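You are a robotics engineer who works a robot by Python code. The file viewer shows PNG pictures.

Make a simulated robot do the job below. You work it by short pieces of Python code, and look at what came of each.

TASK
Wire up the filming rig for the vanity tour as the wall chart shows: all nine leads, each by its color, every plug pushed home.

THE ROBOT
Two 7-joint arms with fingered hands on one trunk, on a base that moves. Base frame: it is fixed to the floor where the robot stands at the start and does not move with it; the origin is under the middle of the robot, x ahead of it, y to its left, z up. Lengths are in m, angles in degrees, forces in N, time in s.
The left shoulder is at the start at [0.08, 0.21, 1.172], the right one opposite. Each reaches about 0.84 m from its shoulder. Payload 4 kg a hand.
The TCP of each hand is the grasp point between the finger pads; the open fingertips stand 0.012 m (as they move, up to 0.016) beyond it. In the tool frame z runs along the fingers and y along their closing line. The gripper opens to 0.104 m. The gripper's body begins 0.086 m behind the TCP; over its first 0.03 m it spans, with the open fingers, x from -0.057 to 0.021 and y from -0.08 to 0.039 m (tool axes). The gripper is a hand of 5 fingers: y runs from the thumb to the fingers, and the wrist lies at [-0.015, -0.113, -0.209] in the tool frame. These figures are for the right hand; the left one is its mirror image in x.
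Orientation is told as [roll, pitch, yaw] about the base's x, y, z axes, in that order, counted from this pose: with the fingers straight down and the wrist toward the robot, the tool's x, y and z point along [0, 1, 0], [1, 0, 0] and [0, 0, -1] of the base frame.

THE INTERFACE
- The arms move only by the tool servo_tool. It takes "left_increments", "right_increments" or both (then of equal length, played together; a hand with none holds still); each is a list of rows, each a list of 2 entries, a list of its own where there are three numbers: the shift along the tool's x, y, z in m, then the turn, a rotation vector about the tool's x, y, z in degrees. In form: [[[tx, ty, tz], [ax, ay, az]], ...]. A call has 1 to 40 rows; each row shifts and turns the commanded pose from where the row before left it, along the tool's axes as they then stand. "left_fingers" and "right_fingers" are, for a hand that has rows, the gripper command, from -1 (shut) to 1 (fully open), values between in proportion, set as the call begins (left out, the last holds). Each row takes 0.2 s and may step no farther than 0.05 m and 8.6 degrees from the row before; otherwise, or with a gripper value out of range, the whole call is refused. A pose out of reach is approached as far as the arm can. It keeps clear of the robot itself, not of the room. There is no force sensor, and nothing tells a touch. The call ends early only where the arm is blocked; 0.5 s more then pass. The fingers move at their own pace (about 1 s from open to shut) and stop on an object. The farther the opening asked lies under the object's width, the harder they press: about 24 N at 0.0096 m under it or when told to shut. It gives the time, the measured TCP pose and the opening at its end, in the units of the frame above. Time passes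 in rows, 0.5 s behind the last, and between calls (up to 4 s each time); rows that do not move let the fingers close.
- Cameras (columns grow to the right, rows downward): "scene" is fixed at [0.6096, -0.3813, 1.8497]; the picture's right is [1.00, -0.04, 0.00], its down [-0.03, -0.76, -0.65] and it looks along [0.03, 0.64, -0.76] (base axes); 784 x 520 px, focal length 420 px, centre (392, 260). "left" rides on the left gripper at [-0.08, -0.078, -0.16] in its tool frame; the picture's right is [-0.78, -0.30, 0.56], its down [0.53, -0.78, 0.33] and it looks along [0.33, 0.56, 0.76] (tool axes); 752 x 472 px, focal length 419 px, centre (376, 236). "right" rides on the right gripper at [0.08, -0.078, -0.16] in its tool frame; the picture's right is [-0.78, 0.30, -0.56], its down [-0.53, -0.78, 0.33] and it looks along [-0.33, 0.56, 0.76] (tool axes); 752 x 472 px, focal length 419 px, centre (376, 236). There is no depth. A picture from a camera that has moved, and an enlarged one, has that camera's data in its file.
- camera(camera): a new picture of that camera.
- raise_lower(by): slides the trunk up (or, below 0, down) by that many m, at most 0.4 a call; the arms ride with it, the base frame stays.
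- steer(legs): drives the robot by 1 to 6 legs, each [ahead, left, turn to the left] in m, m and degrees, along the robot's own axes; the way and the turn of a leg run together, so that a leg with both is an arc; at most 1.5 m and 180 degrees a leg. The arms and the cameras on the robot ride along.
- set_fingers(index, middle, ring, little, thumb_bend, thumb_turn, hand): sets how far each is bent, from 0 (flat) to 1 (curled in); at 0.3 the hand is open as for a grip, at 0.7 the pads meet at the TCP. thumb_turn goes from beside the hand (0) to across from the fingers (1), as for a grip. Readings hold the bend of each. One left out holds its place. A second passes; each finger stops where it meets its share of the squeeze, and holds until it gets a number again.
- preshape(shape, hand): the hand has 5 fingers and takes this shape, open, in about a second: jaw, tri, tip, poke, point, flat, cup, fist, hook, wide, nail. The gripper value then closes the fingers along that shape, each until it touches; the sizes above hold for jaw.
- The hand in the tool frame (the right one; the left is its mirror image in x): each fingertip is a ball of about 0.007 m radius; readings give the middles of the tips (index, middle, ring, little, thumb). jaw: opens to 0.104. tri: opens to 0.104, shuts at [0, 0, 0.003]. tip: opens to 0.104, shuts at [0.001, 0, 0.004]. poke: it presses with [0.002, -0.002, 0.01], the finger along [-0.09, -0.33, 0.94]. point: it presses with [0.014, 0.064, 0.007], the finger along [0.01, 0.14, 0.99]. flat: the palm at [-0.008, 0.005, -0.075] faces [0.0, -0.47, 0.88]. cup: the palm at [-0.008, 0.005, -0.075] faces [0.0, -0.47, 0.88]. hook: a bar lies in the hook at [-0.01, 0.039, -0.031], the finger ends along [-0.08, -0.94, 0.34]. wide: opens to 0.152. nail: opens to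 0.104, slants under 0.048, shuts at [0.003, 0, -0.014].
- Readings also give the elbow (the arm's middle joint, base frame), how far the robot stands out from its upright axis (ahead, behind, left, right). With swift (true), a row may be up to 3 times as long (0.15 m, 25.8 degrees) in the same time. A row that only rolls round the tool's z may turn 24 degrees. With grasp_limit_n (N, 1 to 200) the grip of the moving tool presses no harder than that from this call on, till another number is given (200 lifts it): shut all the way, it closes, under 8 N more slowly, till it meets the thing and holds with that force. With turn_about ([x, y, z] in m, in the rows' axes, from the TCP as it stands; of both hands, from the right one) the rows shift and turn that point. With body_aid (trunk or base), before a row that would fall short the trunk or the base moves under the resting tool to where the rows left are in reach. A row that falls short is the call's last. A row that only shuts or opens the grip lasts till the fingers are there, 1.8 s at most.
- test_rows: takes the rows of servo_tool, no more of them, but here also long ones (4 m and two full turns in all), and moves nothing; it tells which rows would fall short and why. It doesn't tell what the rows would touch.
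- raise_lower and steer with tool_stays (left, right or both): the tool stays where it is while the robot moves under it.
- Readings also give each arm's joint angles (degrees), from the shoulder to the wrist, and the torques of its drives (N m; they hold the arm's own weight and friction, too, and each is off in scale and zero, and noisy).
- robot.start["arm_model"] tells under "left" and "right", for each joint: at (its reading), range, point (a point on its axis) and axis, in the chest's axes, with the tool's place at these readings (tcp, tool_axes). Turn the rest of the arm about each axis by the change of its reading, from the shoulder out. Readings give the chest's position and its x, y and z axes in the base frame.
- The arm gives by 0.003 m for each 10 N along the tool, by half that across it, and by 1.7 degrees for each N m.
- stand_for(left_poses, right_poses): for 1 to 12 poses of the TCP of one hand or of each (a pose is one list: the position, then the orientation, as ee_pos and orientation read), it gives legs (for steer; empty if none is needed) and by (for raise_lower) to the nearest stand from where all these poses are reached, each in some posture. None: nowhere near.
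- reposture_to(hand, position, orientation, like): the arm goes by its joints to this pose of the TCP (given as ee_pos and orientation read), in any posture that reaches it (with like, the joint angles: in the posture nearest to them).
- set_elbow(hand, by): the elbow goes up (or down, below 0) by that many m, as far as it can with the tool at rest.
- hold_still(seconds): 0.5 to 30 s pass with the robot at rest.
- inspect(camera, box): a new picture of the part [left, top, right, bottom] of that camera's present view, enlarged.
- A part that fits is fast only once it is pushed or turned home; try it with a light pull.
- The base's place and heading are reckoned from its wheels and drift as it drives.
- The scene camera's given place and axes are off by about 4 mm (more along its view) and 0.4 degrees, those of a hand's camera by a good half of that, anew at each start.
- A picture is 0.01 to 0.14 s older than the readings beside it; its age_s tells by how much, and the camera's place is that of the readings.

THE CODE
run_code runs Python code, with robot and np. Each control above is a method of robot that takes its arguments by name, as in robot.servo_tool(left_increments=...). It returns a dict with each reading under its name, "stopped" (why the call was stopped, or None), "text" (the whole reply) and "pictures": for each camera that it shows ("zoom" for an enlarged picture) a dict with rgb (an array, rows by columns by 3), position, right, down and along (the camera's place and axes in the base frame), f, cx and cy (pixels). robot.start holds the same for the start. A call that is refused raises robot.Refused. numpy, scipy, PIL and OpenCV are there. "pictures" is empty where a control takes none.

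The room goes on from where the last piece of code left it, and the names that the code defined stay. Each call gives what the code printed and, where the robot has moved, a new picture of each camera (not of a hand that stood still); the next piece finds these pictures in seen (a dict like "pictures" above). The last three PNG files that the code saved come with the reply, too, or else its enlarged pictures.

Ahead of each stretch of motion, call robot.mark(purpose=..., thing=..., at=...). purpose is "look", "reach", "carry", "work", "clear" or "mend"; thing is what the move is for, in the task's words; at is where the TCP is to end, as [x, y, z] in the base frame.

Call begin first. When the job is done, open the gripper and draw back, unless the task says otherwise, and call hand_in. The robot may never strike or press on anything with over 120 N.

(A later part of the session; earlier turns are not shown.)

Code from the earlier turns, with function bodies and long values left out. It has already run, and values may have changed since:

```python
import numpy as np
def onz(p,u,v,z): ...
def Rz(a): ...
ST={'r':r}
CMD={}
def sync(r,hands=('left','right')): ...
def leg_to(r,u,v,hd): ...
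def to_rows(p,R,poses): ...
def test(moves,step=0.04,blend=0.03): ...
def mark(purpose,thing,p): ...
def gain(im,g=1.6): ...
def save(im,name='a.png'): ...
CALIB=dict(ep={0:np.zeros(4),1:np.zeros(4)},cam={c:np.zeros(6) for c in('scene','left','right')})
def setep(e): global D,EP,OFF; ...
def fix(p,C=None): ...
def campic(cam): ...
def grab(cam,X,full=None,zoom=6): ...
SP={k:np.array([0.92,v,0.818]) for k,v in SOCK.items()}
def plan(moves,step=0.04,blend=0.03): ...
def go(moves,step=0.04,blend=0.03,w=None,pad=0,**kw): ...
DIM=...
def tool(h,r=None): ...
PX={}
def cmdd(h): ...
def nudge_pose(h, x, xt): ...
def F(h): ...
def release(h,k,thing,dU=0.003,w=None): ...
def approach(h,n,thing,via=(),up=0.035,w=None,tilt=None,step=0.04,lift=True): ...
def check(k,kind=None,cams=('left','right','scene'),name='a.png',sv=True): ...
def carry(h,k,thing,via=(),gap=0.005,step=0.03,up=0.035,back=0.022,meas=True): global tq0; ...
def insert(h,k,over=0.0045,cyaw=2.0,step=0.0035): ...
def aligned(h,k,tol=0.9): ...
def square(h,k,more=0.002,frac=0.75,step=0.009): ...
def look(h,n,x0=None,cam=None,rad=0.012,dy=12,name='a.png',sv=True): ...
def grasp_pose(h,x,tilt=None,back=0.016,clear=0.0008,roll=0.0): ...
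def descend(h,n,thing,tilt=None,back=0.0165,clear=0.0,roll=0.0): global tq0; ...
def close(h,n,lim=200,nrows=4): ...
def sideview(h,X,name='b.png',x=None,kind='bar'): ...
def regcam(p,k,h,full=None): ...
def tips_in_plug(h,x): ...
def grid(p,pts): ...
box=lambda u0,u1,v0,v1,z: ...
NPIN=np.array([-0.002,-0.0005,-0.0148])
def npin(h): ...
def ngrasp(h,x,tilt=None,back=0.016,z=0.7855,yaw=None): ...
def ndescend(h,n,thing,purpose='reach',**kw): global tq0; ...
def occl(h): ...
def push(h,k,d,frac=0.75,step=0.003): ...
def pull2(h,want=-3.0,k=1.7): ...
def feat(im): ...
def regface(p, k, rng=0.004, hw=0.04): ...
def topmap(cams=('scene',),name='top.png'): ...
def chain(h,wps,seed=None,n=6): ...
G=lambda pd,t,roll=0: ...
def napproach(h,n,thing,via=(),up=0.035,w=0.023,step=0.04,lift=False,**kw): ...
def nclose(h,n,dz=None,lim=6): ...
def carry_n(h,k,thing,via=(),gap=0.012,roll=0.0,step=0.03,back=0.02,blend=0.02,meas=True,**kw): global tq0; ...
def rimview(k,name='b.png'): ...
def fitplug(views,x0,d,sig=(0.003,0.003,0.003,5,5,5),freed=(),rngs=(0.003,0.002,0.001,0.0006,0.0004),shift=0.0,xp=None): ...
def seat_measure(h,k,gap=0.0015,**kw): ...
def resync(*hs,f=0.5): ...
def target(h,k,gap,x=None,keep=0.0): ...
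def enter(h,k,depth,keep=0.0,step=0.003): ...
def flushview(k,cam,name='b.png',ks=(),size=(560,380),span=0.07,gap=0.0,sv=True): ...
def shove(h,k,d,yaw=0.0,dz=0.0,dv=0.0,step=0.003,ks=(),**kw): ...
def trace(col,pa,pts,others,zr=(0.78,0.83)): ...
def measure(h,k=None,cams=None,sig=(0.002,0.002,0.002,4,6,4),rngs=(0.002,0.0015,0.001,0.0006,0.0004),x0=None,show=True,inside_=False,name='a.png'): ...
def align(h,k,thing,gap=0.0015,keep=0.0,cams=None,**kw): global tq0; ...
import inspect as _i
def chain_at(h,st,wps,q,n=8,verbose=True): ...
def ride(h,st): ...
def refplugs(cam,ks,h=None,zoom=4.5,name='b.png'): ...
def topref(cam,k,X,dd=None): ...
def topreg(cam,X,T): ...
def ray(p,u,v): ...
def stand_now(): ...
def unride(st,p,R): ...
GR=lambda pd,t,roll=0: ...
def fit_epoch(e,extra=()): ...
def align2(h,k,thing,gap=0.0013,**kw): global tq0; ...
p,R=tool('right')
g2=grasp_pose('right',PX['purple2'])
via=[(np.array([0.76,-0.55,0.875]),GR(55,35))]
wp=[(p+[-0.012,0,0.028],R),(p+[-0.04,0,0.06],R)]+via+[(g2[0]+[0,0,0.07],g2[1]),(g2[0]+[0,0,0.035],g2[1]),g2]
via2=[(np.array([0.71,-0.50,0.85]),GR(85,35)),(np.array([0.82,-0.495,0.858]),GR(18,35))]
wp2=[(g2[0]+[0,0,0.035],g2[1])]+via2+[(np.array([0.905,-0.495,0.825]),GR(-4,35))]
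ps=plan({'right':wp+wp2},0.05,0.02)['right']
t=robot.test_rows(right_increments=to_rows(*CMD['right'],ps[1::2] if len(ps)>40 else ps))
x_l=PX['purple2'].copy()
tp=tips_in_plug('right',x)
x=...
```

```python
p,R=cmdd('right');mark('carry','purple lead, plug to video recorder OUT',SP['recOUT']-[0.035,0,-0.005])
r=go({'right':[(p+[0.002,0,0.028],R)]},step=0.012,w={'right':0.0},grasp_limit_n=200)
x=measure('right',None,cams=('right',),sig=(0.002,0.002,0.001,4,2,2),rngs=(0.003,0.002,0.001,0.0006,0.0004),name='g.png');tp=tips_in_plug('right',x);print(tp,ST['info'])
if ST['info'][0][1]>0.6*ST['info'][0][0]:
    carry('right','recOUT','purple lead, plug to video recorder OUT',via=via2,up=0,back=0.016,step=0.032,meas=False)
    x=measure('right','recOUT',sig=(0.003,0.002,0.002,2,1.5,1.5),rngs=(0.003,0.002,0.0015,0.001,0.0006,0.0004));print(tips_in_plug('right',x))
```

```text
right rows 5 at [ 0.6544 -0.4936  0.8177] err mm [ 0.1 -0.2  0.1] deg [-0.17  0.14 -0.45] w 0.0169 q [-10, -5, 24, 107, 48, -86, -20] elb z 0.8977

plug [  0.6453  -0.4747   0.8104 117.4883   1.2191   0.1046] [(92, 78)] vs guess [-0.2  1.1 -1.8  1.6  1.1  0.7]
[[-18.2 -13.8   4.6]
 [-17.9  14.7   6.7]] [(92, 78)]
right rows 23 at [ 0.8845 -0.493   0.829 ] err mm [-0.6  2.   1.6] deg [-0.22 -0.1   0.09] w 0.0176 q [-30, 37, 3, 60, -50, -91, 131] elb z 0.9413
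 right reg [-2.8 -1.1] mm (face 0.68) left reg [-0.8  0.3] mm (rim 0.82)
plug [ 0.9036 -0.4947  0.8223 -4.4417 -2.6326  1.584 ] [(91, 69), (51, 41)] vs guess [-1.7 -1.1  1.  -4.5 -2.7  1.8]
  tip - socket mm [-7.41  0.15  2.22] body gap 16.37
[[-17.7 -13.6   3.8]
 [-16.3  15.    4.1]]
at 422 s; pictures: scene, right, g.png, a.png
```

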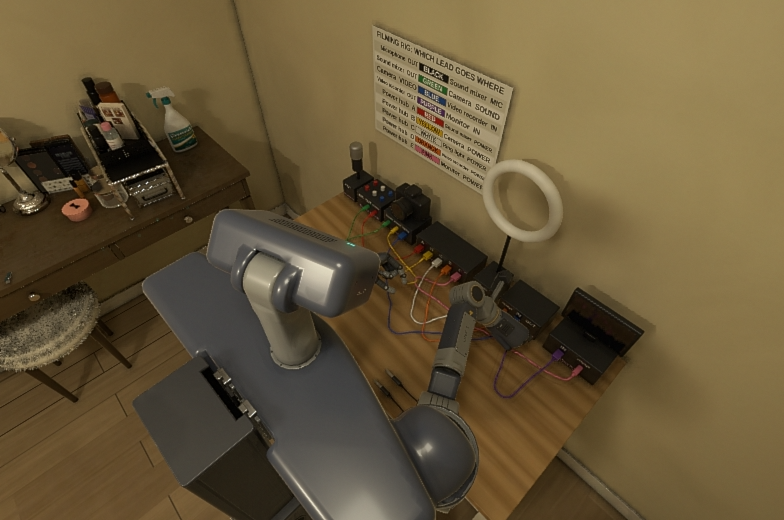

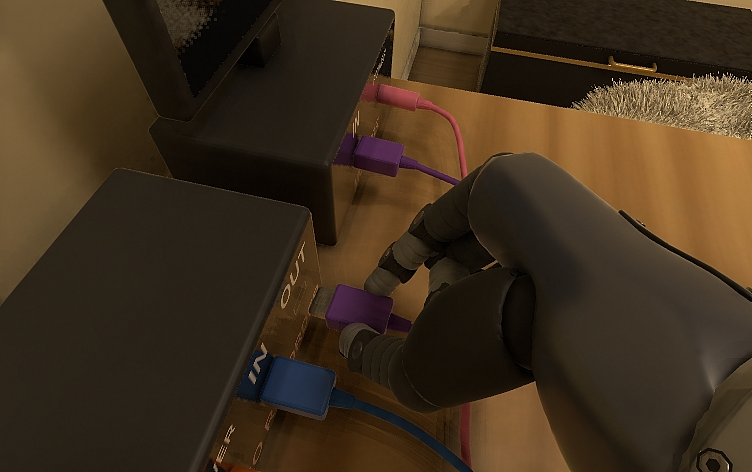

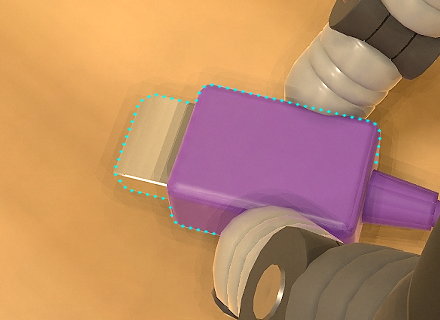

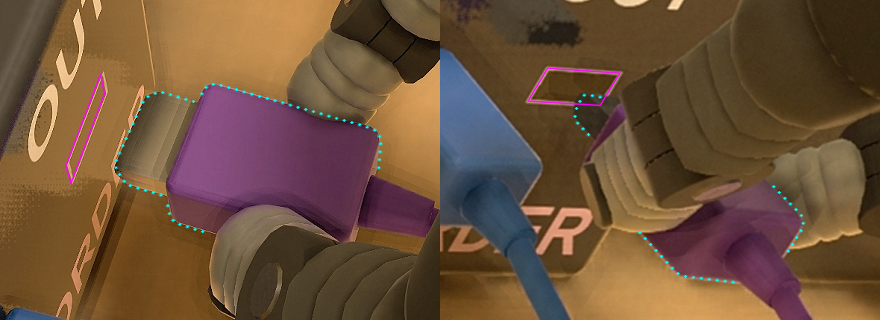

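```python
x=align2('right','recOUT','purple lead, plug into video recorder OUT',gap=0.002)
if aligned('right','recOUT',1.0):
    x=insert('right','recOUT',over=0.0062,cyaw=4.0)
```

```text
right rows 7 at [ 0.8895 -0.4959  0.8263] err mm [-0.7  1.2  2.4] deg [0.2  0.01 0.15] w 0.0176 q [-29, 34, 2, 62, -51, -87, 129] elb z 0.9347
 right reg [-4.5 -0.3] mm (face 0.62) left reg [-1.4  0.3] mm (face 0.72)
plug [ 0.9085 -0.4949  0.8206  0.561   0.5418 -0.3219] [(91, 64), (55, 46)] vs guess [-0.5  0.7  0.9  0.6  0.5 -0.3]
  tip - socket mm [-2.48  0.81  1.03] body gap 11.48
[[-17.4, -14.9, 3.7], [-15.8, 13.6, 4.3]]
at 424 s; pictures: scene, right, a.png
```

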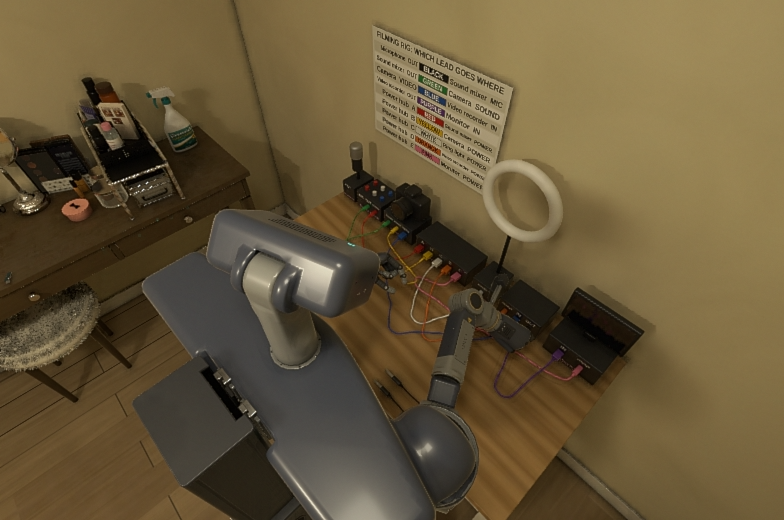

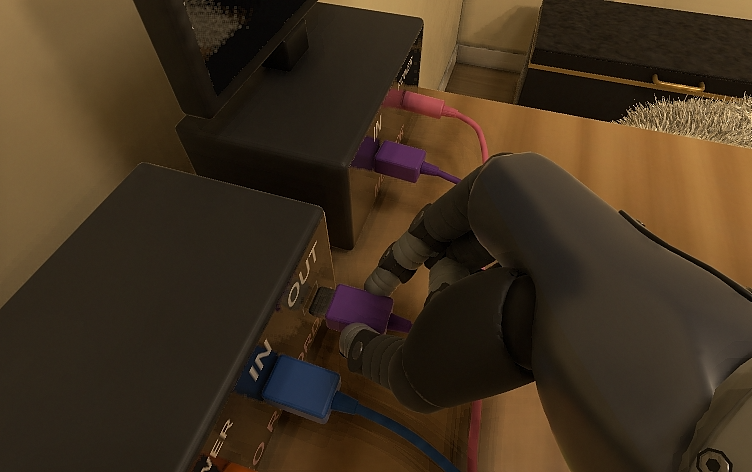

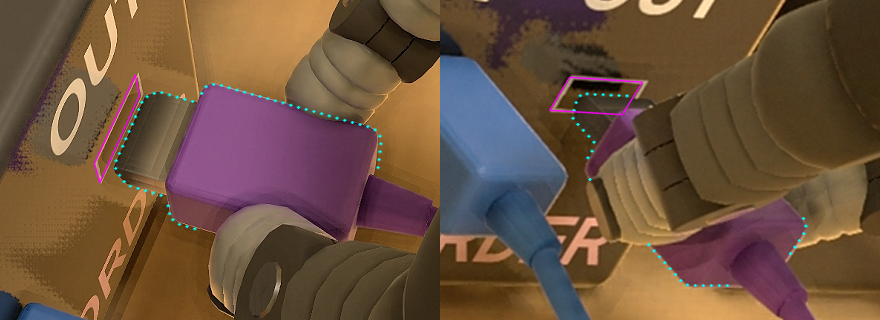

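```python
x=insert('right','recOUT',over=0.0062,cyaw=4.0)
```

```text
right rows 12 at [ 0.9008 -0.4946  0.8252] err mm [-7.1  1.7  2.1] deg [ 0.19  0.25 -0.11] w 0.0169 q [-29, 39, 3, 54, -52, -88, 134] elb z 0.9475
F [16.6  2.4 -3.4]
 right reg [-2.6 -1. ] mm (face 0.56) left reg [-1.3 -1.5] mm (face 0.69)
plug [ 0.9162 -0.4966  0.8191  5.4709  1.2684  0.7253] [(60, 52), (38, 37)] vs guess [-2.3 -1.1 -0.6  5.5  1.3  0.7]
  tip - socket mm [ 5.17 -0.2  -0.44] body gap 3.79
[[-16.1, -11.0, 4.2], [-15.0, 14.7, 4.6]]
at 427 s; pictures: scene, right, b.png
```

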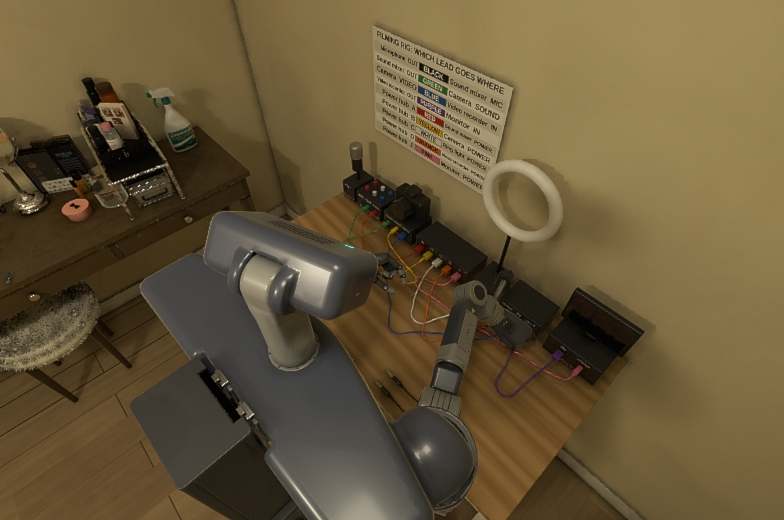

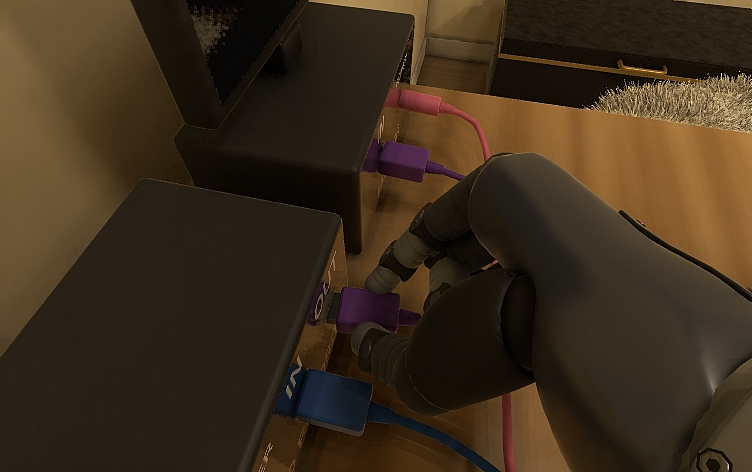

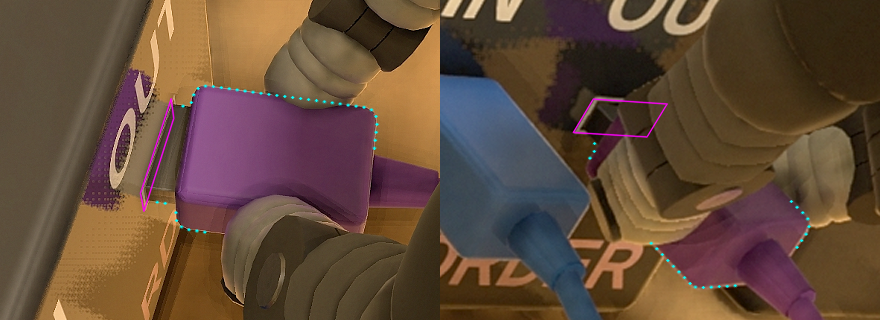

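```python
x=square('right','recOUT',more=0.001)
```

```text
right rows 5 at [ 0.9047 -0.4939  0.8255] err mm [-4.5  0.4  1.5] deg [ 0.04 -0.05  0.08] w 0.0169 q [-29, 43, 3, 48, -53, -90, 137] elb z 0.9585
F [11.8  0.2 -2.5]
 right reg [-3.8 -1. ] mm (face 0.54) left reg [-1.3 -1.5] mm (face 0.54)
plug [ 0.9202 -0.4957  0.8197 -0.4324 -0.5388  0.0512] [(45, 34), (45, 39)] vs guess [ 1.7 -0.1 -0.  -0.4 -0.5  0.1]
  tip - socket mm [ 9.2  -0.18 -0.12] body gap -0.2
[[-15.1, -14.0, 3.6], [-12.6, 14.3, 4.4]]
at 428 s; pictures: scene, right, b.png
```

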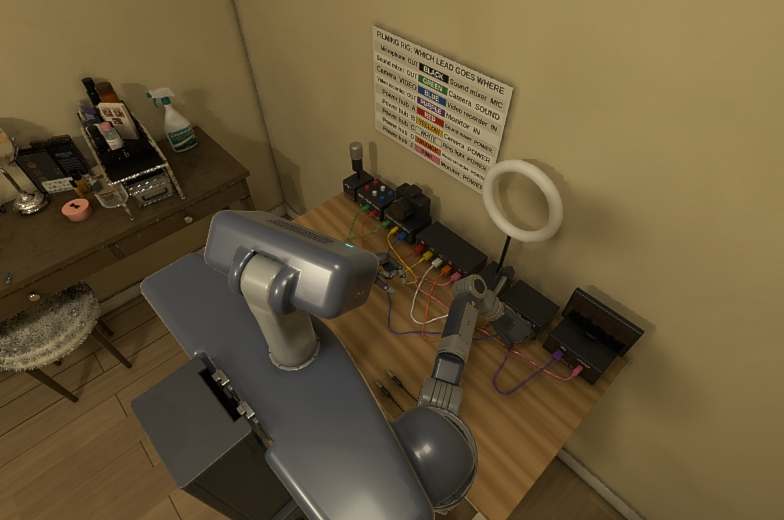

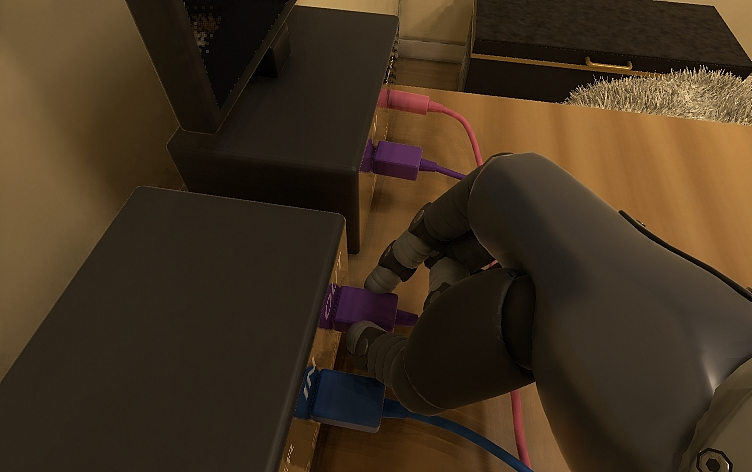

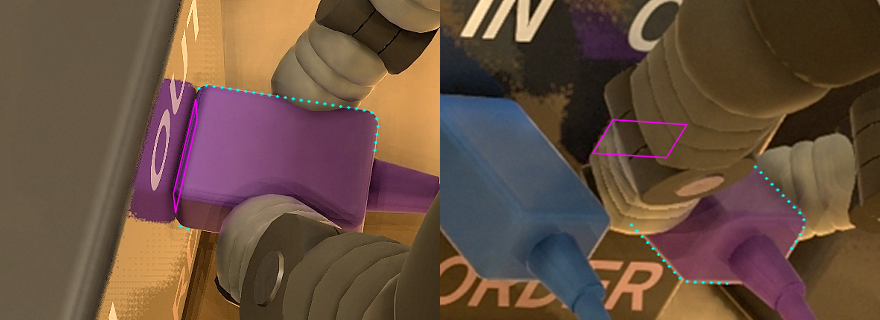

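```python
x=ST['x'];xt=x.copy();xt[3]=x[3]+5.0;p2,R2=nudge_pose('right',x,xt)
r=go({'right':[(p2-[0.0078,0,0],R2)]},step=0.009,pad=1);print('pull F',F('right'))
x=seat_measure('right','recOUT',name='b.png')
if SP['recOUT'][0]-x[0]<0.001: r=release('right','recOUT','purple lead, plug in video recorder OUT',dU=0.002,w=0.025)
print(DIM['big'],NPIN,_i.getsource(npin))
for n in ('black1','black2'): a=look('left',n,cam='scene',rad=0.01,sv=False)
```

```text
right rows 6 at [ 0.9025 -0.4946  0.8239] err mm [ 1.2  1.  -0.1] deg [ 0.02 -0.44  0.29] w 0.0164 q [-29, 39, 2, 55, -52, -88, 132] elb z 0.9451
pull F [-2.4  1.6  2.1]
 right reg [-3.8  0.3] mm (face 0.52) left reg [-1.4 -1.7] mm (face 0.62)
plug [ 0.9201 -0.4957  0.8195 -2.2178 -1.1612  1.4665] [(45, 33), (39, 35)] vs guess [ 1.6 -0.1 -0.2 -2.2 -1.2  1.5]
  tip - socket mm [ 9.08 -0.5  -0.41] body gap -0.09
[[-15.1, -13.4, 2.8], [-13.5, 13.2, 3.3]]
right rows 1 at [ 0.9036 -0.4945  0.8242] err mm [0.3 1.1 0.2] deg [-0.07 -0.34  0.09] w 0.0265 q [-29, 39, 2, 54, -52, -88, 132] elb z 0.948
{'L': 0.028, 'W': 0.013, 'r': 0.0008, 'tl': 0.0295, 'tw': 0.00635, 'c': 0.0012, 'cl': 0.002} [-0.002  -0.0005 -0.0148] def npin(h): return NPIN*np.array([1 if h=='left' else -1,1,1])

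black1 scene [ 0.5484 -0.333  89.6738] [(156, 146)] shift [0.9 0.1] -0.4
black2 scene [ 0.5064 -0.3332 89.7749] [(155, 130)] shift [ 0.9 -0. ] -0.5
at 431 s; pictures: scene, right, b.png
```

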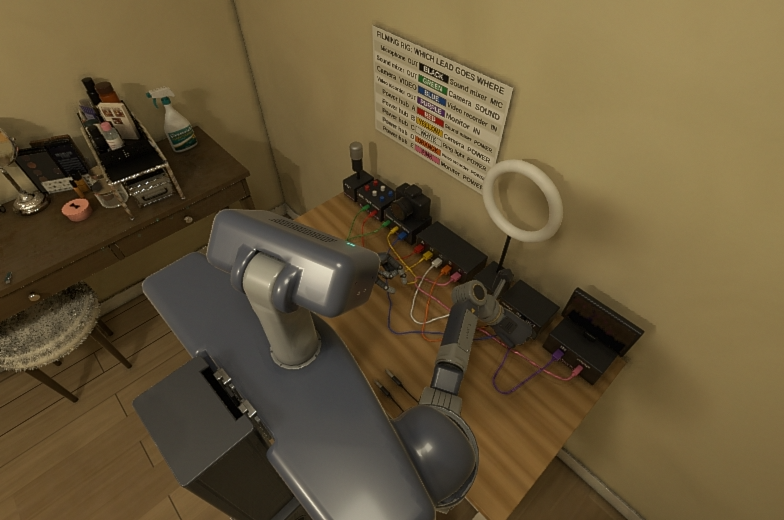

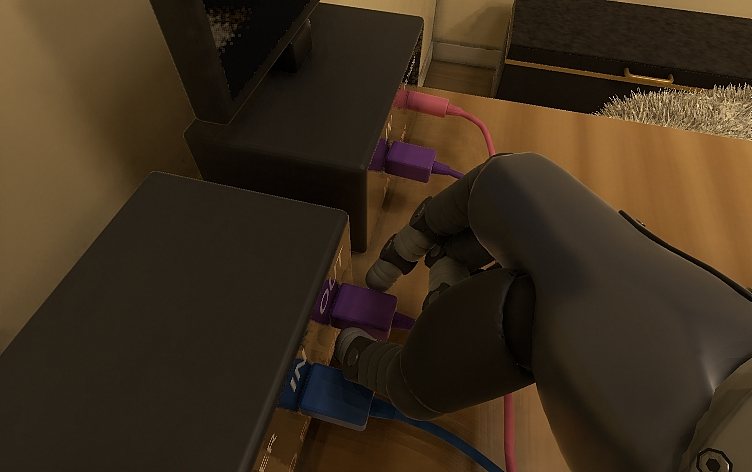

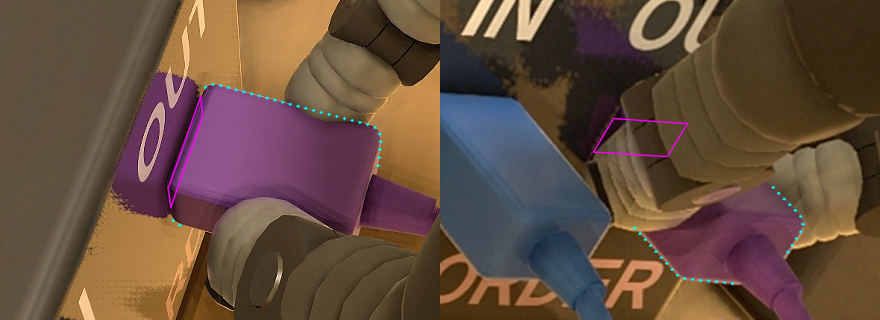

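```python
q=fix(campic('scene'))
for nm,uv,z in [('stool leg',(130,367),0),('stool leg',(77,400),0),('stool seat edge',(100,310),0.45),('stool seat edge',(70,362),0.45),('table corner',(248,175),0.75),('table edge',(0,313),0.75),('table leg',(237,243),0),('table leg2',(257,233),0),('desk leg',(297,358),0),('organizer',(130,217),0.75),('organizer',(183,197),0.75),('bowl',(76,215),0.75)]:
    print(nm,onz(q,*uv,z).round(2))
b2=ngrasp('right',PX['black2'],back=0.0185)
SP_=(0.09,-0.17,3,1.195);S4=(0.20,0.17,50,1.195)
print('pick')
qq_=chain_at('right',SP_,[(np.array([0.66,-0.27,0.885]),GR(0,35)),(np.array([0.55,-0.33,0.86]),GR(60,25)),(b2[0]+[0,0,0.035],b2[1]),b2,(np.array([0.52,-0.36,0.9]),GR(85,28)),(np.array([0.58,-0.38,1.08]),GR(60,55)),(np.array([0.62,-0.36,1.24]),GR(35,78))],ST['r']['right_joint angles'])
def to_stand(s0,s1,p,R):
    dR=Rz(s1[2]-s0[2]);return np.r_[s1[:2],0]+dR@(np.array(p)-np.r_[s0[:2],0]),dR@R
ph=to_stand(SP_,S4,[0.62,-0.36,1.24],GR(35,78));print('rides to',ph[0])
qq_=chain_at('right',S4,[ph,(np.array([0.68,0.25,1.17]),GR(60,68)),(np.array([0.75,0.24,1.0]),GR(35,45,10)),(np.array([0.82,0.234,0.85]),GR(8,25,20)),(np.array([0.865,0.234,0.806]),GR(0,22,22)),(np.array([0.912,0.234,0.806]),GR(-2,22,22)),(np.array([0.78,0.22,0.87]),GR(70,22)),(np.array([0.66,0.22,0.83]),GR(160,22)),(np.array([0.64,0.22,0.771]),GR(175,22)),(np.array([0.70,0.26,0.84]),GR(110,22)),(np.array([0.81,0.31,0.82]),GR(25,22)),(np.array([0.912,0.309,0.806]),GR(-2,22,3))],qq_)
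g=grab('scene',np.array([0.95,0.29,0.9]),None,6);save(gain(g['rgb'],1.3),'a.png')
```

```text
stool leg [-0.08  0.81  0.  ]
stool leg [-0.31  0.81 -0.  ]
stool seat edge [-0.    0.77  0.45]
stool seat edge [-0.16  0.61  0.45]
table corner [0.73 0.73 0.75]
table edge [-0.18  0.66  0.75]
table leg [0.7  1.18 0.  ]
table leg2 [0.83 1.17 0.  ]
desk leg [0.53 0.31 0.  ]
organizer [0.27 0.81 0.75]
organizer [0.47 0.79 0.75]
bowl [0.13 0.96 0.75]
pick
[ 0.66  -0.27   0.885] [-61.  40.  52.  79. -75. -81. 112.] 0.0 elb [ 0.24 -0.2   0.96] wr [ 0.53 -0.16  1.05] 0.44
[ 0.55 -0.33  0.86] [-40.  -5.  37. 119.  -2. -72.  45.] 0.0 elb [ 0.14 -0.4   0.9 ] wr [ 0.4  -0.36  1.04] 0.27
[ 0.507 -0.348  0.806] [-26. -11.  40. 112.  31. -69.  -3.] 0.0 elb [ 0.11 -0.4   0.9 ] wr [ 0.39 -0.44  0.99] 0.3
[ 0.507 -0.348  0.771] [-22. -13.  35. 107.  33. -62.  -6.] 0.0 elb [ 0.1  -0.4   0.91] wr [ 0.39 -0.44  0.96] 0.33
[ 0.52 -0.36  0.9 ] [-13.   4.  39. 120.  31. -91.   1.] 0.0 elb [ 0.18 -0.36  0.89] wr [ 0.4  -0.46  1.08] 0.26
[ 0.58 -0.38  1.08] [ 16.  26.  14. 126.  34. -98.  43.] 0.0 elb [ 0.29 -0.4   0.92] wr [ 0.39 -0.48  1.19] 0.24
[ 0.62 -0.36  1.24] [ 11.  45.  -6. 130.   2. -94.  86.] 0.0 elb [ 0.37 -0.41  0.97] wr [ 0.38 -0.39  1.27] 0.22
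rides to [0.7004 0.428  1.24  ]
[0.7   0.428 1.24 ] [-19.  49.  26. 130.  -9. -92.  64.] 0.0 elb [0.48 0.3  0.98] wr [0.56 0.24 1.27] 0.22
[0.68 0.25 1.17] [-46.  70.  58. 147. -41. -91.  19.] 0.0651 elb [0.36 0.37 1.08] wr [0.51 0.16 1.25] 0.13
[0.75 0.24 1.  ] [-74.  54.  98. 128. -74. -45.  70.] 0.0599 elb [0.26 0.29 1.02] wr [0.54 0.26 1.12] 0.23
[0.82  0.234 0.85 ] [-33.  40.  66.  72. -98. -84. 112.] 0.0 elb [0.41 0.28 0.96] wr [0.7  0.39 0.98] 0.46
[0.865 0.234 0.806] [ -9.  46.  48.  42. -95. -92. 126.] 0.0 elb [0.5  0.28 0.98] wr [0.77 0.41 0.94] 0.55
[0.912 0.234 0.806] [  6.  55.  32.  20. -86. -94. 135.] 0.0 elb [0.57 0.26 1.01] wr [0.83 0.41 0.94] 0.58
[0.78 0.22 0.87] [-22.   4.  55. 117. -10. -77.  42.] 0.0 elb [0.4  0.11 0.9 ] wr [0.64 0.17 1.06] 0.28
[0.66 0.22 0.83] [  18.   10.   38.  102.   39. -115.  -53.] 0.0 elb [0.44 0.12 0.9 ] wr [0.71 0.08 1.02] 0.35
[0.64  0.22  0.771] [  37.    7.   14.   91.   40. -111.  -67.] 0.0 elb [0.43 0.1  0.9 ] wr [0.72 0.1  0.96] 0.39
[0.7  0.26 0.84] [ 24.  -7.  14. 118.  24. -76.   1.] 0.0 elb [0.36 0.08 0.9 ] wr [0.62 0.13 1.03] 0.27
[0.81 0.31 0.82] [ -3.  24.  10.  81. -46. -95. 108.] 0.0 elb [0.47 0.18 0.91] wr [0.68 0.37 1.01] 0.43
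[0.912 0.309 0.806] [  1.  59.  43.  27. -81. -88. 135.] 0.0 elb [0.56 0.29 1.03] wr [0.82 0.44 0.99] 0.57
at 431 s; pictures: a.png
```

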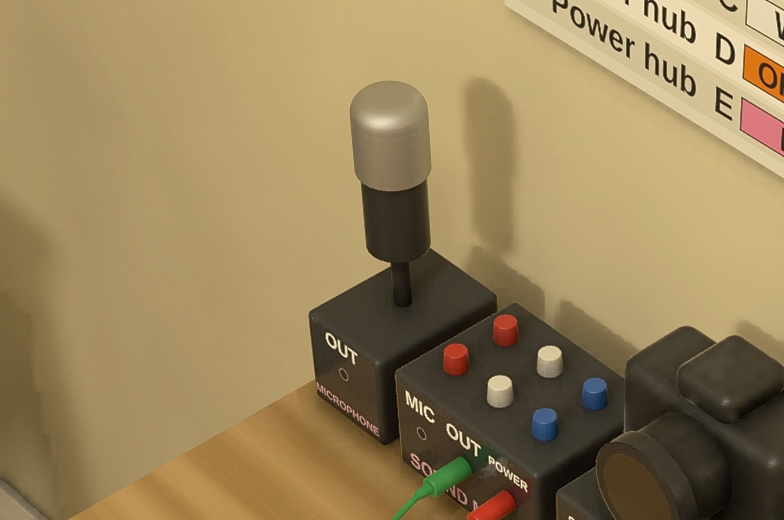

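```python
S4=(0.20,0.18,52,1.195)
hi4=(np.array([0.80,0.32,1.27]),GR(25,78));hiP=to_stand(S4,SP_,*hi4);print(hiP[0],np.degrees(np.arctan2(hiP[1][1,0],hiP[1][0,0])))
qq_=chain_at('right',SP_,[(np.array([0.66,-0.27,0.885]),GR(0,35)),(np.array([0.55,-0.33,0.86]),GR(60,25)),(b2[0]+[0,0,0.035],b2[1]),b2,(np.array([0.53,-0.37,0.88]),GR(80,28)),(np.array([0.575,-0.46,1.06]),GR(30,52)),hiP],ST['r']['right_joint angles'])
qq_=chain_at('right',S4,[hi4,(np.array([0.82,0.31,1.205]),GR(18,72)),(np.array([0.785,0.255,1.12]),GR(8,60)),(np.array([0.775,0.215,0.97]),GR(2,42,-6)),(np.array([0.825,0.228,0.84]),GR(0,25,-18)),(np.array([0.865,0.234,0.806]),GR(0,22,-22)),(np.array([0.912,0.234,0.806]),GR(-2,22,-22)),(np.array([0.82,0.26,0.87]),GR(25,22)),(np.array([0.77,0.28,0.771]),GR(55,22)),(np.array([0.81,0.31,0.82]),GR(15,22)),(np.array([0.912,0.309,0.806]),GR(-2,22,-3))],qq_)
s0=stand_now();lp=to_stand((0,0,0),s0,[0.46,0.17,0.91],G(-50,30))
p,R=tool('right');resync('right')
mv={'right':[(p+[-0.012,0,0.028],R),(p+[-0.045,0,0.065],R)],'left':[lp]}
s=chain('left',[lp]);print(lp[0]);t=test(mv)
save(np.zeros((8,8,3),np.uint8),'a.png')
```

```text
[ 0.5893 -0.531   1.27  ] -24.000000000000004
[ 0.66  -0.27   0.885] [-61.  40.  52.  79. -75. -81. 112.] 0.0 elb [ 0.24 -0.2   0.96] wr [ 0.53 -0.16  1.05] 0.44
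[ 0.55 -0.33  0.86] [-40.  -5.  37. 119.  -2. -72.  45.] 0.0 elb [ 0.14 -0.4   0.9 ] wr [ 0.4  -0.36  1.04] 0.27
[ 0.507 -0.348  0.806] [-26. -11.  40. 112.  31. -69.  -3.] 0.0 elb [ 0.11 -0.4   0.9 ] wr [ 0.39 -0.44  0.99] 0.3
[ 0.507 -0.348  0.771] [-22. -13.  35. 107.  33. -62.  -6.] 0.0 elb [ 0.1  -0.4   0.91] wr [ 0.39 -0.44  0.96] 0.33
[ 0.53 -0.37  0.88] [-15.   1.  39. 118.  29. -84.   4.] 0.0 elb [ 0.16 -0.37  0.9 ] wr [ 0.4  -0.46  1.06] 0.27
[ 0.575 -0.46   1.06 ] [ -5.  21.  32. 133.   2. -92.  51.] 0.0 elb [ 0.27 -0.35  0.91] wr [ 0.37 -0.45  1.18] 0.2
[ 0.589 -0.531  1.27 ] [-36.  63.  36. 115. -85. -67.  87.] 0.0 elb [ 0.37 -0.2   1.04] wr [ 0.45 -0.34  1.3 ] 0.29
[0.8  0.32 1.27] [-39.  64.  39. 115. -87. -64.  86.] 0.0 elb [0.4  0.38 1.05] wr [0.56 0.34 1.3 ] 0.29
[0.82  0.31  1.205] [-37.  57.  44. 111. -91. -67.  96.] 0.0 elb [0.4  0.36 1.02] wr [0.59 0.36 1.26] 0.31
[0.785 0.255 1.12 ] [-45.  51.  54. 116. -97. -76.  99.] 0.0 elb [0.37 0.33 1.  ] wr [0.58 0.34 1.21] 0.29
[0.775 0.215 0.97 ] [-49.  50.  80. 114. -86. -75. 101.] 0.0 elb [0.35 0.33 1.  ] wr [0.62 0.31 1.13] 0.29
[0.825 0.228 0.84 ] [-29.  53.  88.  94. -71. -70.  93.] 0.0 elb [0.43 0.35 1.02] wr [0.72 0.28 1.05] 0.38
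[0.865 0.234 0.806] [-17.  52.  83.  81. -65. -70.  93.] 0.0 elb [0.48 0.34 1.01] wr [0.77 0.27 1.02] 0.43
[0.912 0.234 0.806] [ -5.  53.  74.  69. -66. -71.  99.] 0.0 elb [0.52 0.32 1.01] wr [0.82 0.27 1.02] 0.47
[0.82 0.26 0.87] [-36.  43.  76.  96. -72. -73.  78.] 0.0 elb [0.4  0.31 0.97] wr [0.69 0.32 1.06] 0.37
[0.77  0.28  0.771] [-69.  25. 106. 100. -41. -54.  60.] 0.0 elb [0.33 0.21 0.93] wr [0.62 0.27 0.96] 0.35
[0.81 0.31 0.82] [-36.  44.  74.  78. -82. -76. 104.] 0.0 elb [0.4  0.32 0.98] wr [0.69 0.4  1.01] 0.44
[0.912 0.309 0.806] [ -3.  56.  56.  42. -84. -82. 126.] 0.0 elb [0.54 0.32 1.02] wr [0.82 0.42 1.  ] 0.55
[ 0.733 -0.206  0.91 ] [-17.   1.  12. 124.  -9. -80.  53.] 0.0 elb [ 0.34 -0.18  0.89] wr [ 0.57 -0.19  1.08]
[ 0.733  -0.2056  0.91  ]
11 rows: every row is in reach
left fingertips at the last pose, as now bent (base frame): [[0.692, 0.34, 0.906], [0.655, 0.32, 0.947], [0.637, 0.319, 0.946], [0.625, 0.32, 0.946], [0.686, 0.299, 0.907]]
right fingertips at the last pose, as now bent (base frame): [[0.985, 0.172, 0.888], [0.938, 0.164, 0.931], [0.923, 0.154, 0.928], [0.912, 0.147, 0.925], [0.964, 0.201, 0.889]]
at 431 s; pictures: scene, a.png
```

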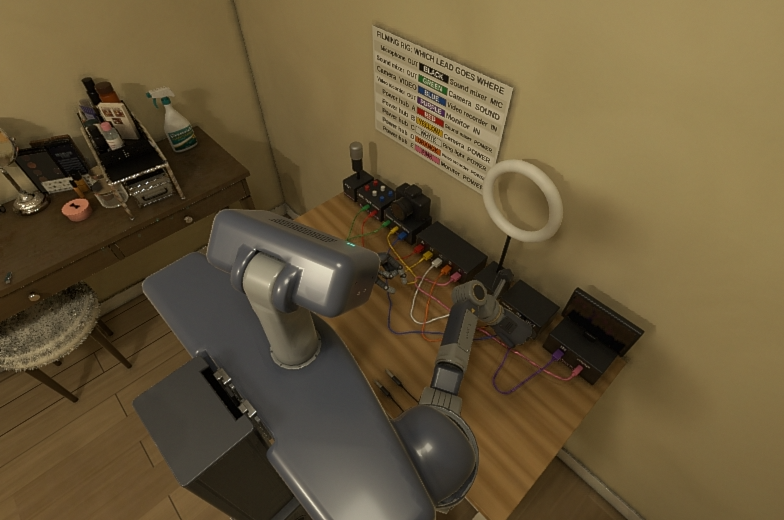

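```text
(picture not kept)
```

```python
mark('clear','purple lead, plug in video recorder OUT',mv['right'][-1][0])
r=go(mv,step=0.04,blend=0.02)
ims=[]
for k in ['recPWR','recIN','recOUT','monIN','monPWR']:
    try:
        ims.append(check(k,cams=('scene','right'),sv=False))
    except Exception as e_: print(k,'ERR',e_)
w_=max(i.shape[1] for i in ims)
ims=[np.pad(i,((0,0),(0,w_-i.shape[1]),(0,0))) for i in ims]
while len(ims)%2:ims.append(np.zeros_like(ims[0]))
save(np.vstack([np.hstack(ims[i:i+2]) for i in range(0,len(ims),2)]),'a.png')
```

```text
right rows 11 at [ 0.8583 -0.4934  0.8899] err mm [-0.2  1.1  0.7] deg [-0.  0.  0.] w 0.0269 q [-32, 35, 2, 74, -52, -100, 123] elb z 0.935
left rows 11 at [ 0.7322 -0.2048  0.9098] err mm [-0.7  0.8 -0.2] deg [-0.15 -0.13 -0.02] w 0.0253 q [-16, 1, 11, 125, -9, -80, 54] elb z 0.8936
recPWR gap mm 1.31 angles [ 3.3  1.6 -0.1] [(65, 41)]
recIN gap mm -3.32 angles [-0.2  1.5 -0.5] [(77, 42), (80, 80)]
recOUT gap mm -3.08 angles [-2.1 -1.3 -0.2] [(77, 45), (79, 79)]
monIN gap mm -3.16 angles [-2.2  1.9  3.1] [(78, 74), (80, 80)]
monPWR gap mm -3.65 angles [-2.1  3.1  1.6] [(57, 51), (64, 64)]
at 433 s; pictures: scene, right, left, a.png
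```

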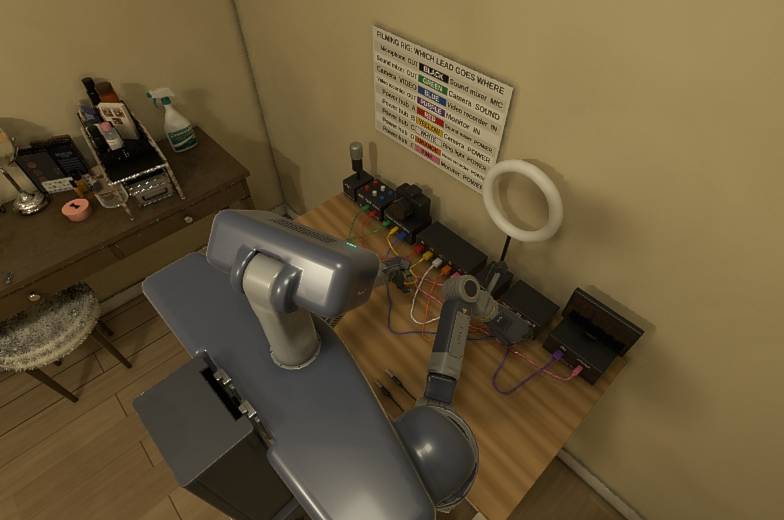

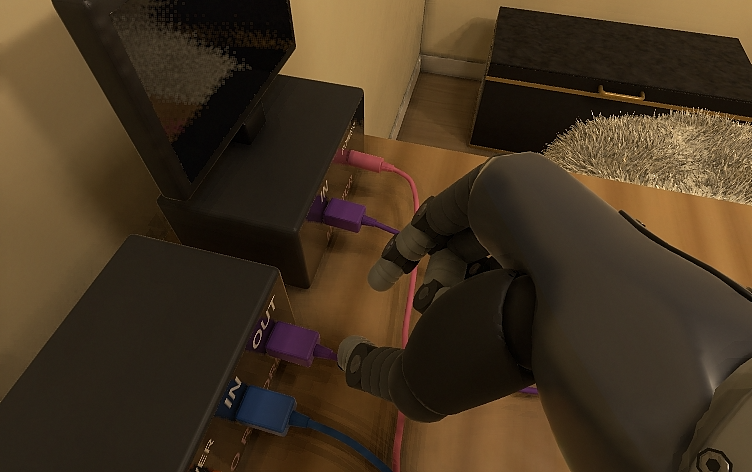

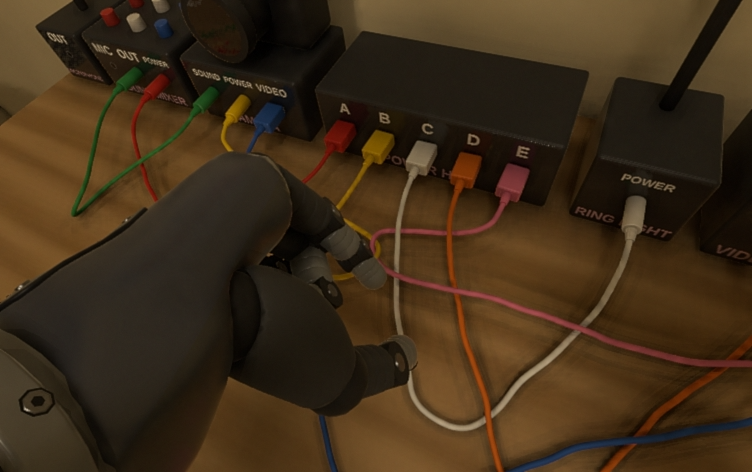

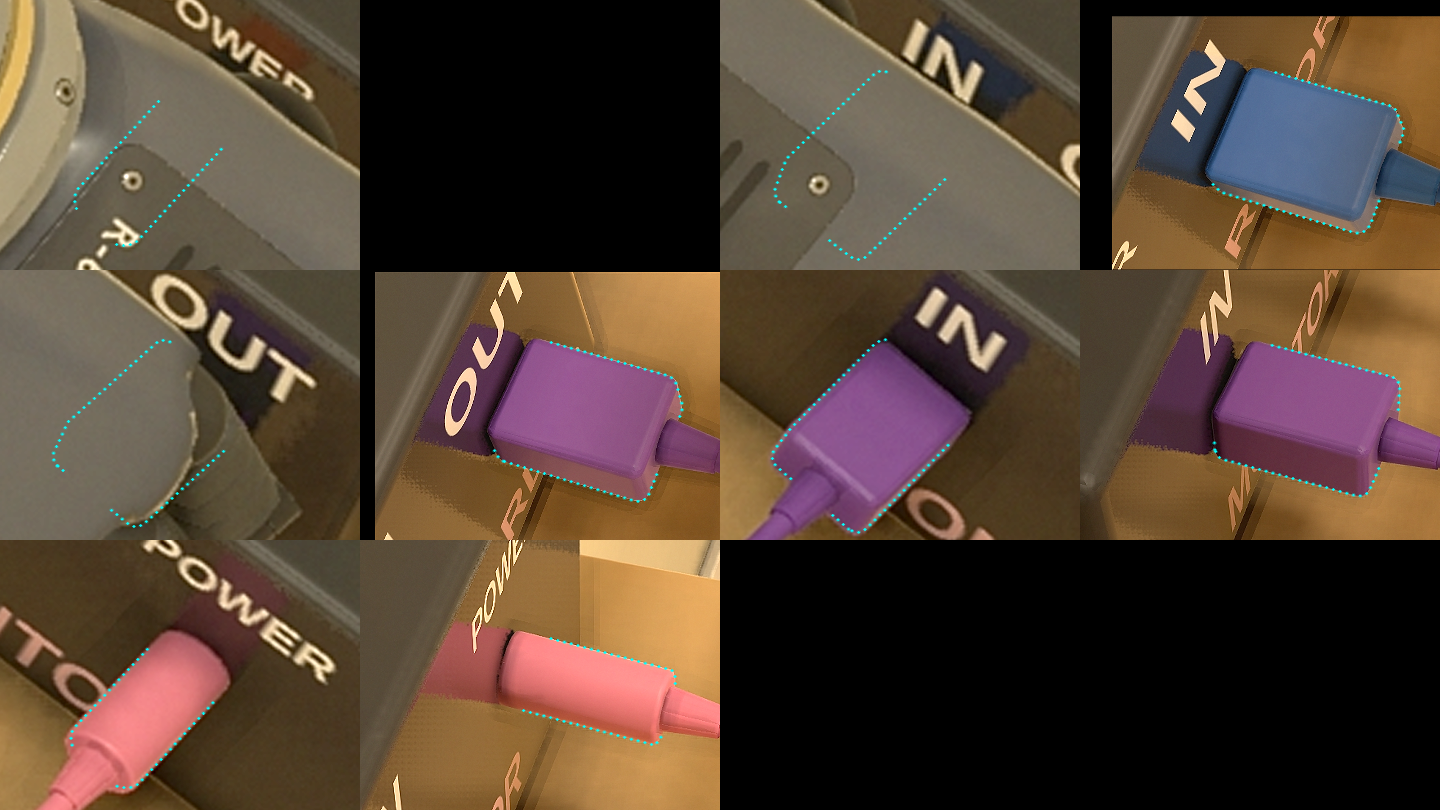

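```python
mark('reach','black lead, first plug',b2[0])
leg=leg_to(ST['r'],SP_[0],SP_[1],SP_[2]);print(leg)
r=robot.steer(legs=[leg]);print(r['stopped']);sync(r);print(stand_now())
CALIB['ep'][4]=CALIB['ep'][3].copy();setep(4)
r=robot.preshape(shape='nail',hand='right');ST['r']=r
b2=ngrasp('right',PX['black2'],back=0.018)
wp=[(np.array([0.56,-0.325,0.865]),GR(55,26)),(b2[0]+[0.005,0,0.065],b2[1]),(b2[0]+[0,0,0.04],b2[1])]
s=chain('right',wp+[b2]);t=test({'right':wp+[b2]})
```

```text
[-0.1804, 0.2298, 0.9]
None
(np.float64(0.08953897615397907), np.float64(-0.17516321084771425), np.float64(2.9031670130157323), 1.1929)
[ 0.56  -0.325  0.865] [-14.  -1.   9. 118.  -9. -74.  51.] 0.0002 elb [ 0.15 -0.38  0.89] wr [ 0.41 -0.35  1.05]
[ 0.512 -0.348  0.836] [ -5.  -4.  22. 116.  28. -78.  -3.] 0.0 elb [ 0.13 -0.38  0.9 ] wr [ 0.4  -0.44  1.02]
[ 0.507 -0.348  0.811] [ -5.  -8.  21. 113.  29. -72.  -5.] 0.0 elb [ 0.12 -0.38  0.9 ] wr [ 0.39 -0.44  1.  ]
[ 0.507 -0.348  0.771] [ -6. -10.  20. 107.  31. -64.  -8.] 0.0001 elb [ 0.1  -0.38  0.9 ] wr [ 0.39 -0.44  0.96]
17 rows: every row is in reach
right fingertips at the last pose, as now bent (base frame): [[0.65, 0.102, 0.767], [0.624, 0.043, 0.812], [0.634, 0.028, 0.812], [0.641, 0.017, 0.815], [0.565, 0.028, 0.769]]
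at 437 s; pictures: scene, right, left
```

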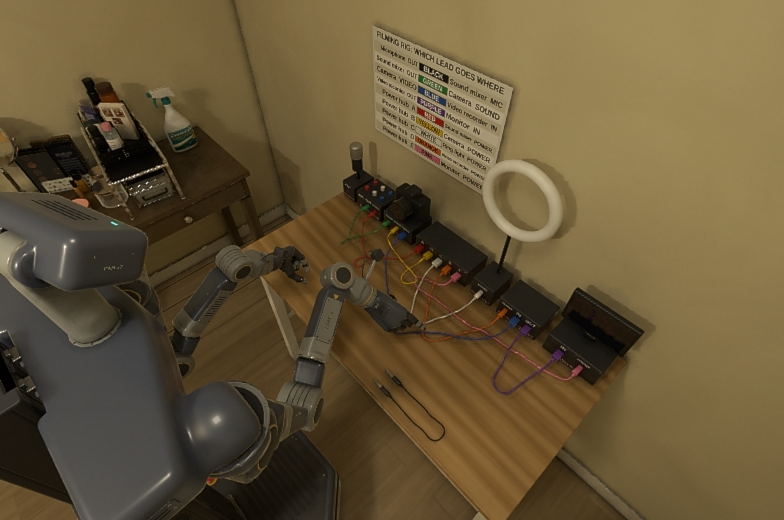

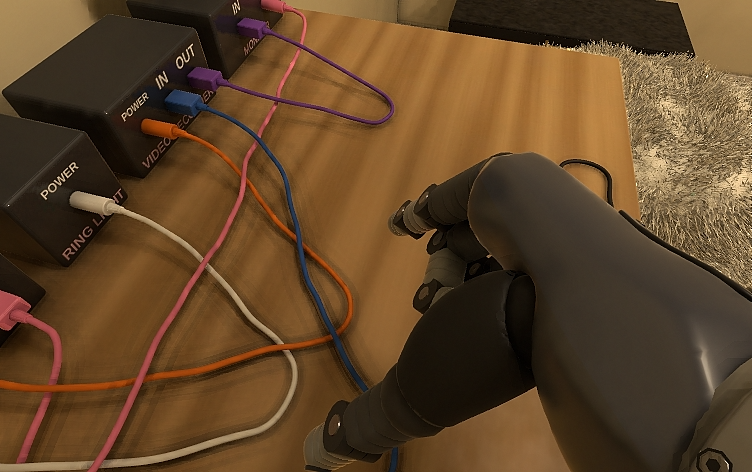

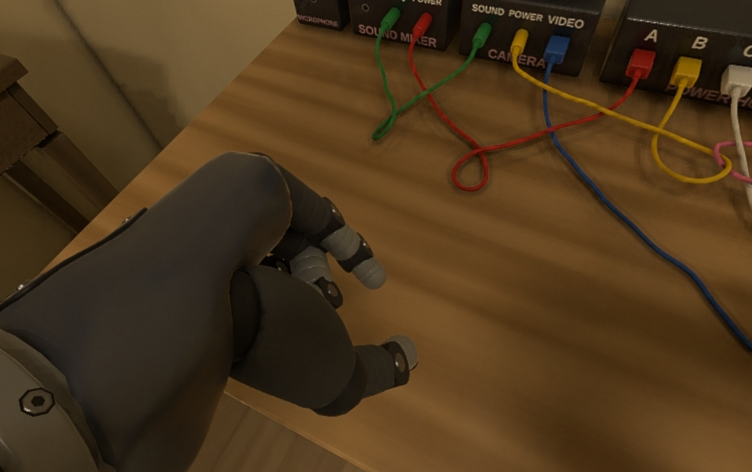

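```python
r=go({'right':wp},step=0.04,blend=0.025,w={'right':0.023})
B2s=PX['black2'].copy();B1s=PX['black1'].copy()
ims=[look('right','black2',rad=0.012,sv=False),look('right','black1',rad=0.012,sv=False)]
save(np.hstack(ims),'a.png');print(ST['r']['right_fingertips'])
```

```text
right rows 16 at [ 0.5069 -0.3496  0.812 ] err mm [ 0.  -2.1  1. ] deg [ 0.2  -0.    0.01] w 0.0235 q [-5, -8, 21, 114, 29, -72, -5] elb z 0.8998
black2 right [ 0.5058 -0.3341 89.1599] [(124, 87)] shift [-0.6 -0.9] -0.6
black1 right [ 0.5474 -0.3338 89.472 ] [(160, 122)] shift [-1.  -0.8] -0.2
[[0.0031, 0.0187, -0.0145], [-0.0088, -0.0044, -0.0471], [-0.0244, -0.0068, -0.0559], [-0.0361, -0.0079, -0.0612], [0.0027, -0.0185, -0.0148]]
at 440 s; pictures: scene, right, a.png
```

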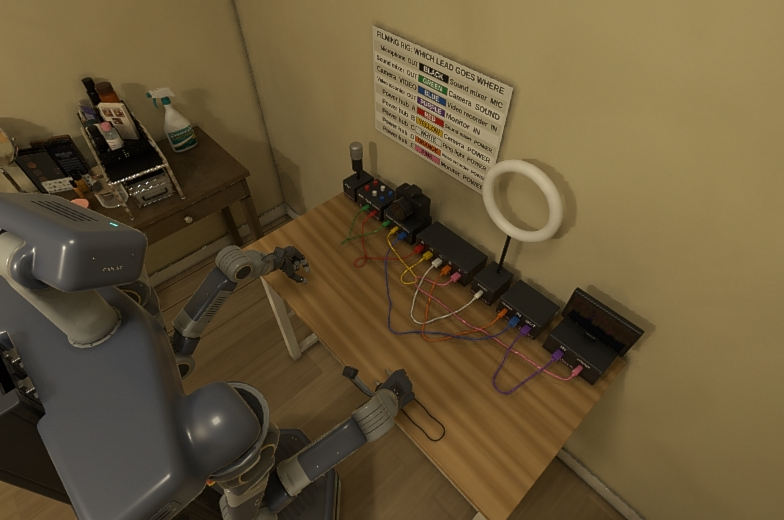

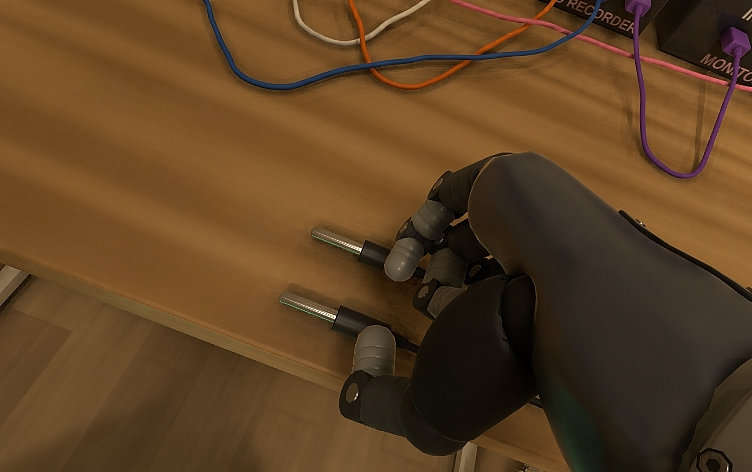

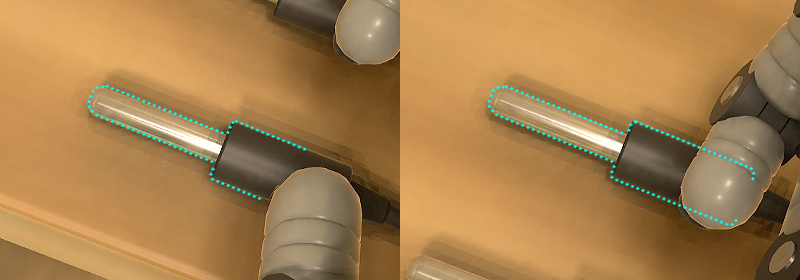

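```python
r=ndescend('right','black2','black lead, first plug',back=0.0172,z=0.7855)
x=nclose('right','black2')
```

```text
right rows 6 at [ 0.506  -0.3471  0.774 ] err mm [-0.1  0.5  3. ] deg [ 0.2  -0.1  -0.07] w 0.0238 q [-6, -11, 20, 108, 30, -64, -7] elb z 0.9029
tips [[0.5246, -0.35, 0.7887], [0.4868, -0.3491, 0.7902]] F [-1.2 -0.1 -4.6] [[0.0031, 0.0187, -0.0145], [-0.0088, -0.0044, -0.0471], [-0.0244, -0.0068, -0.0559], [-0.0361, -0.0079, -0.0612], [0.004, -0.0191, -0.0158]]
right rows 1 at [ 0.5081 -0.3476  0.7739] err mm [ 2.1 -0.1  4. ] deg [ 0.1  -0.2  -0.07] w 0.0106 q [-6, -11, 20, 108, 30, -63, -7] elb z 0.9026
[0.0039, 0.0101, -0.015] [0.0042, -0.013, -0.0162] F [-3.  -0.3 -3.4]

plug [ 0.5063 -0.3342  0.784  90.7949 -0.2415  0.1759] [(139, 102)] vs guess [ 0.5 -0.1 -2.5  1.6 -0.2  0.2]
[[-15.8, -11.7, 5.3], [-15.3, 11.4, 6.4]]
at 443 s; pictures: scene, right, g.png
```

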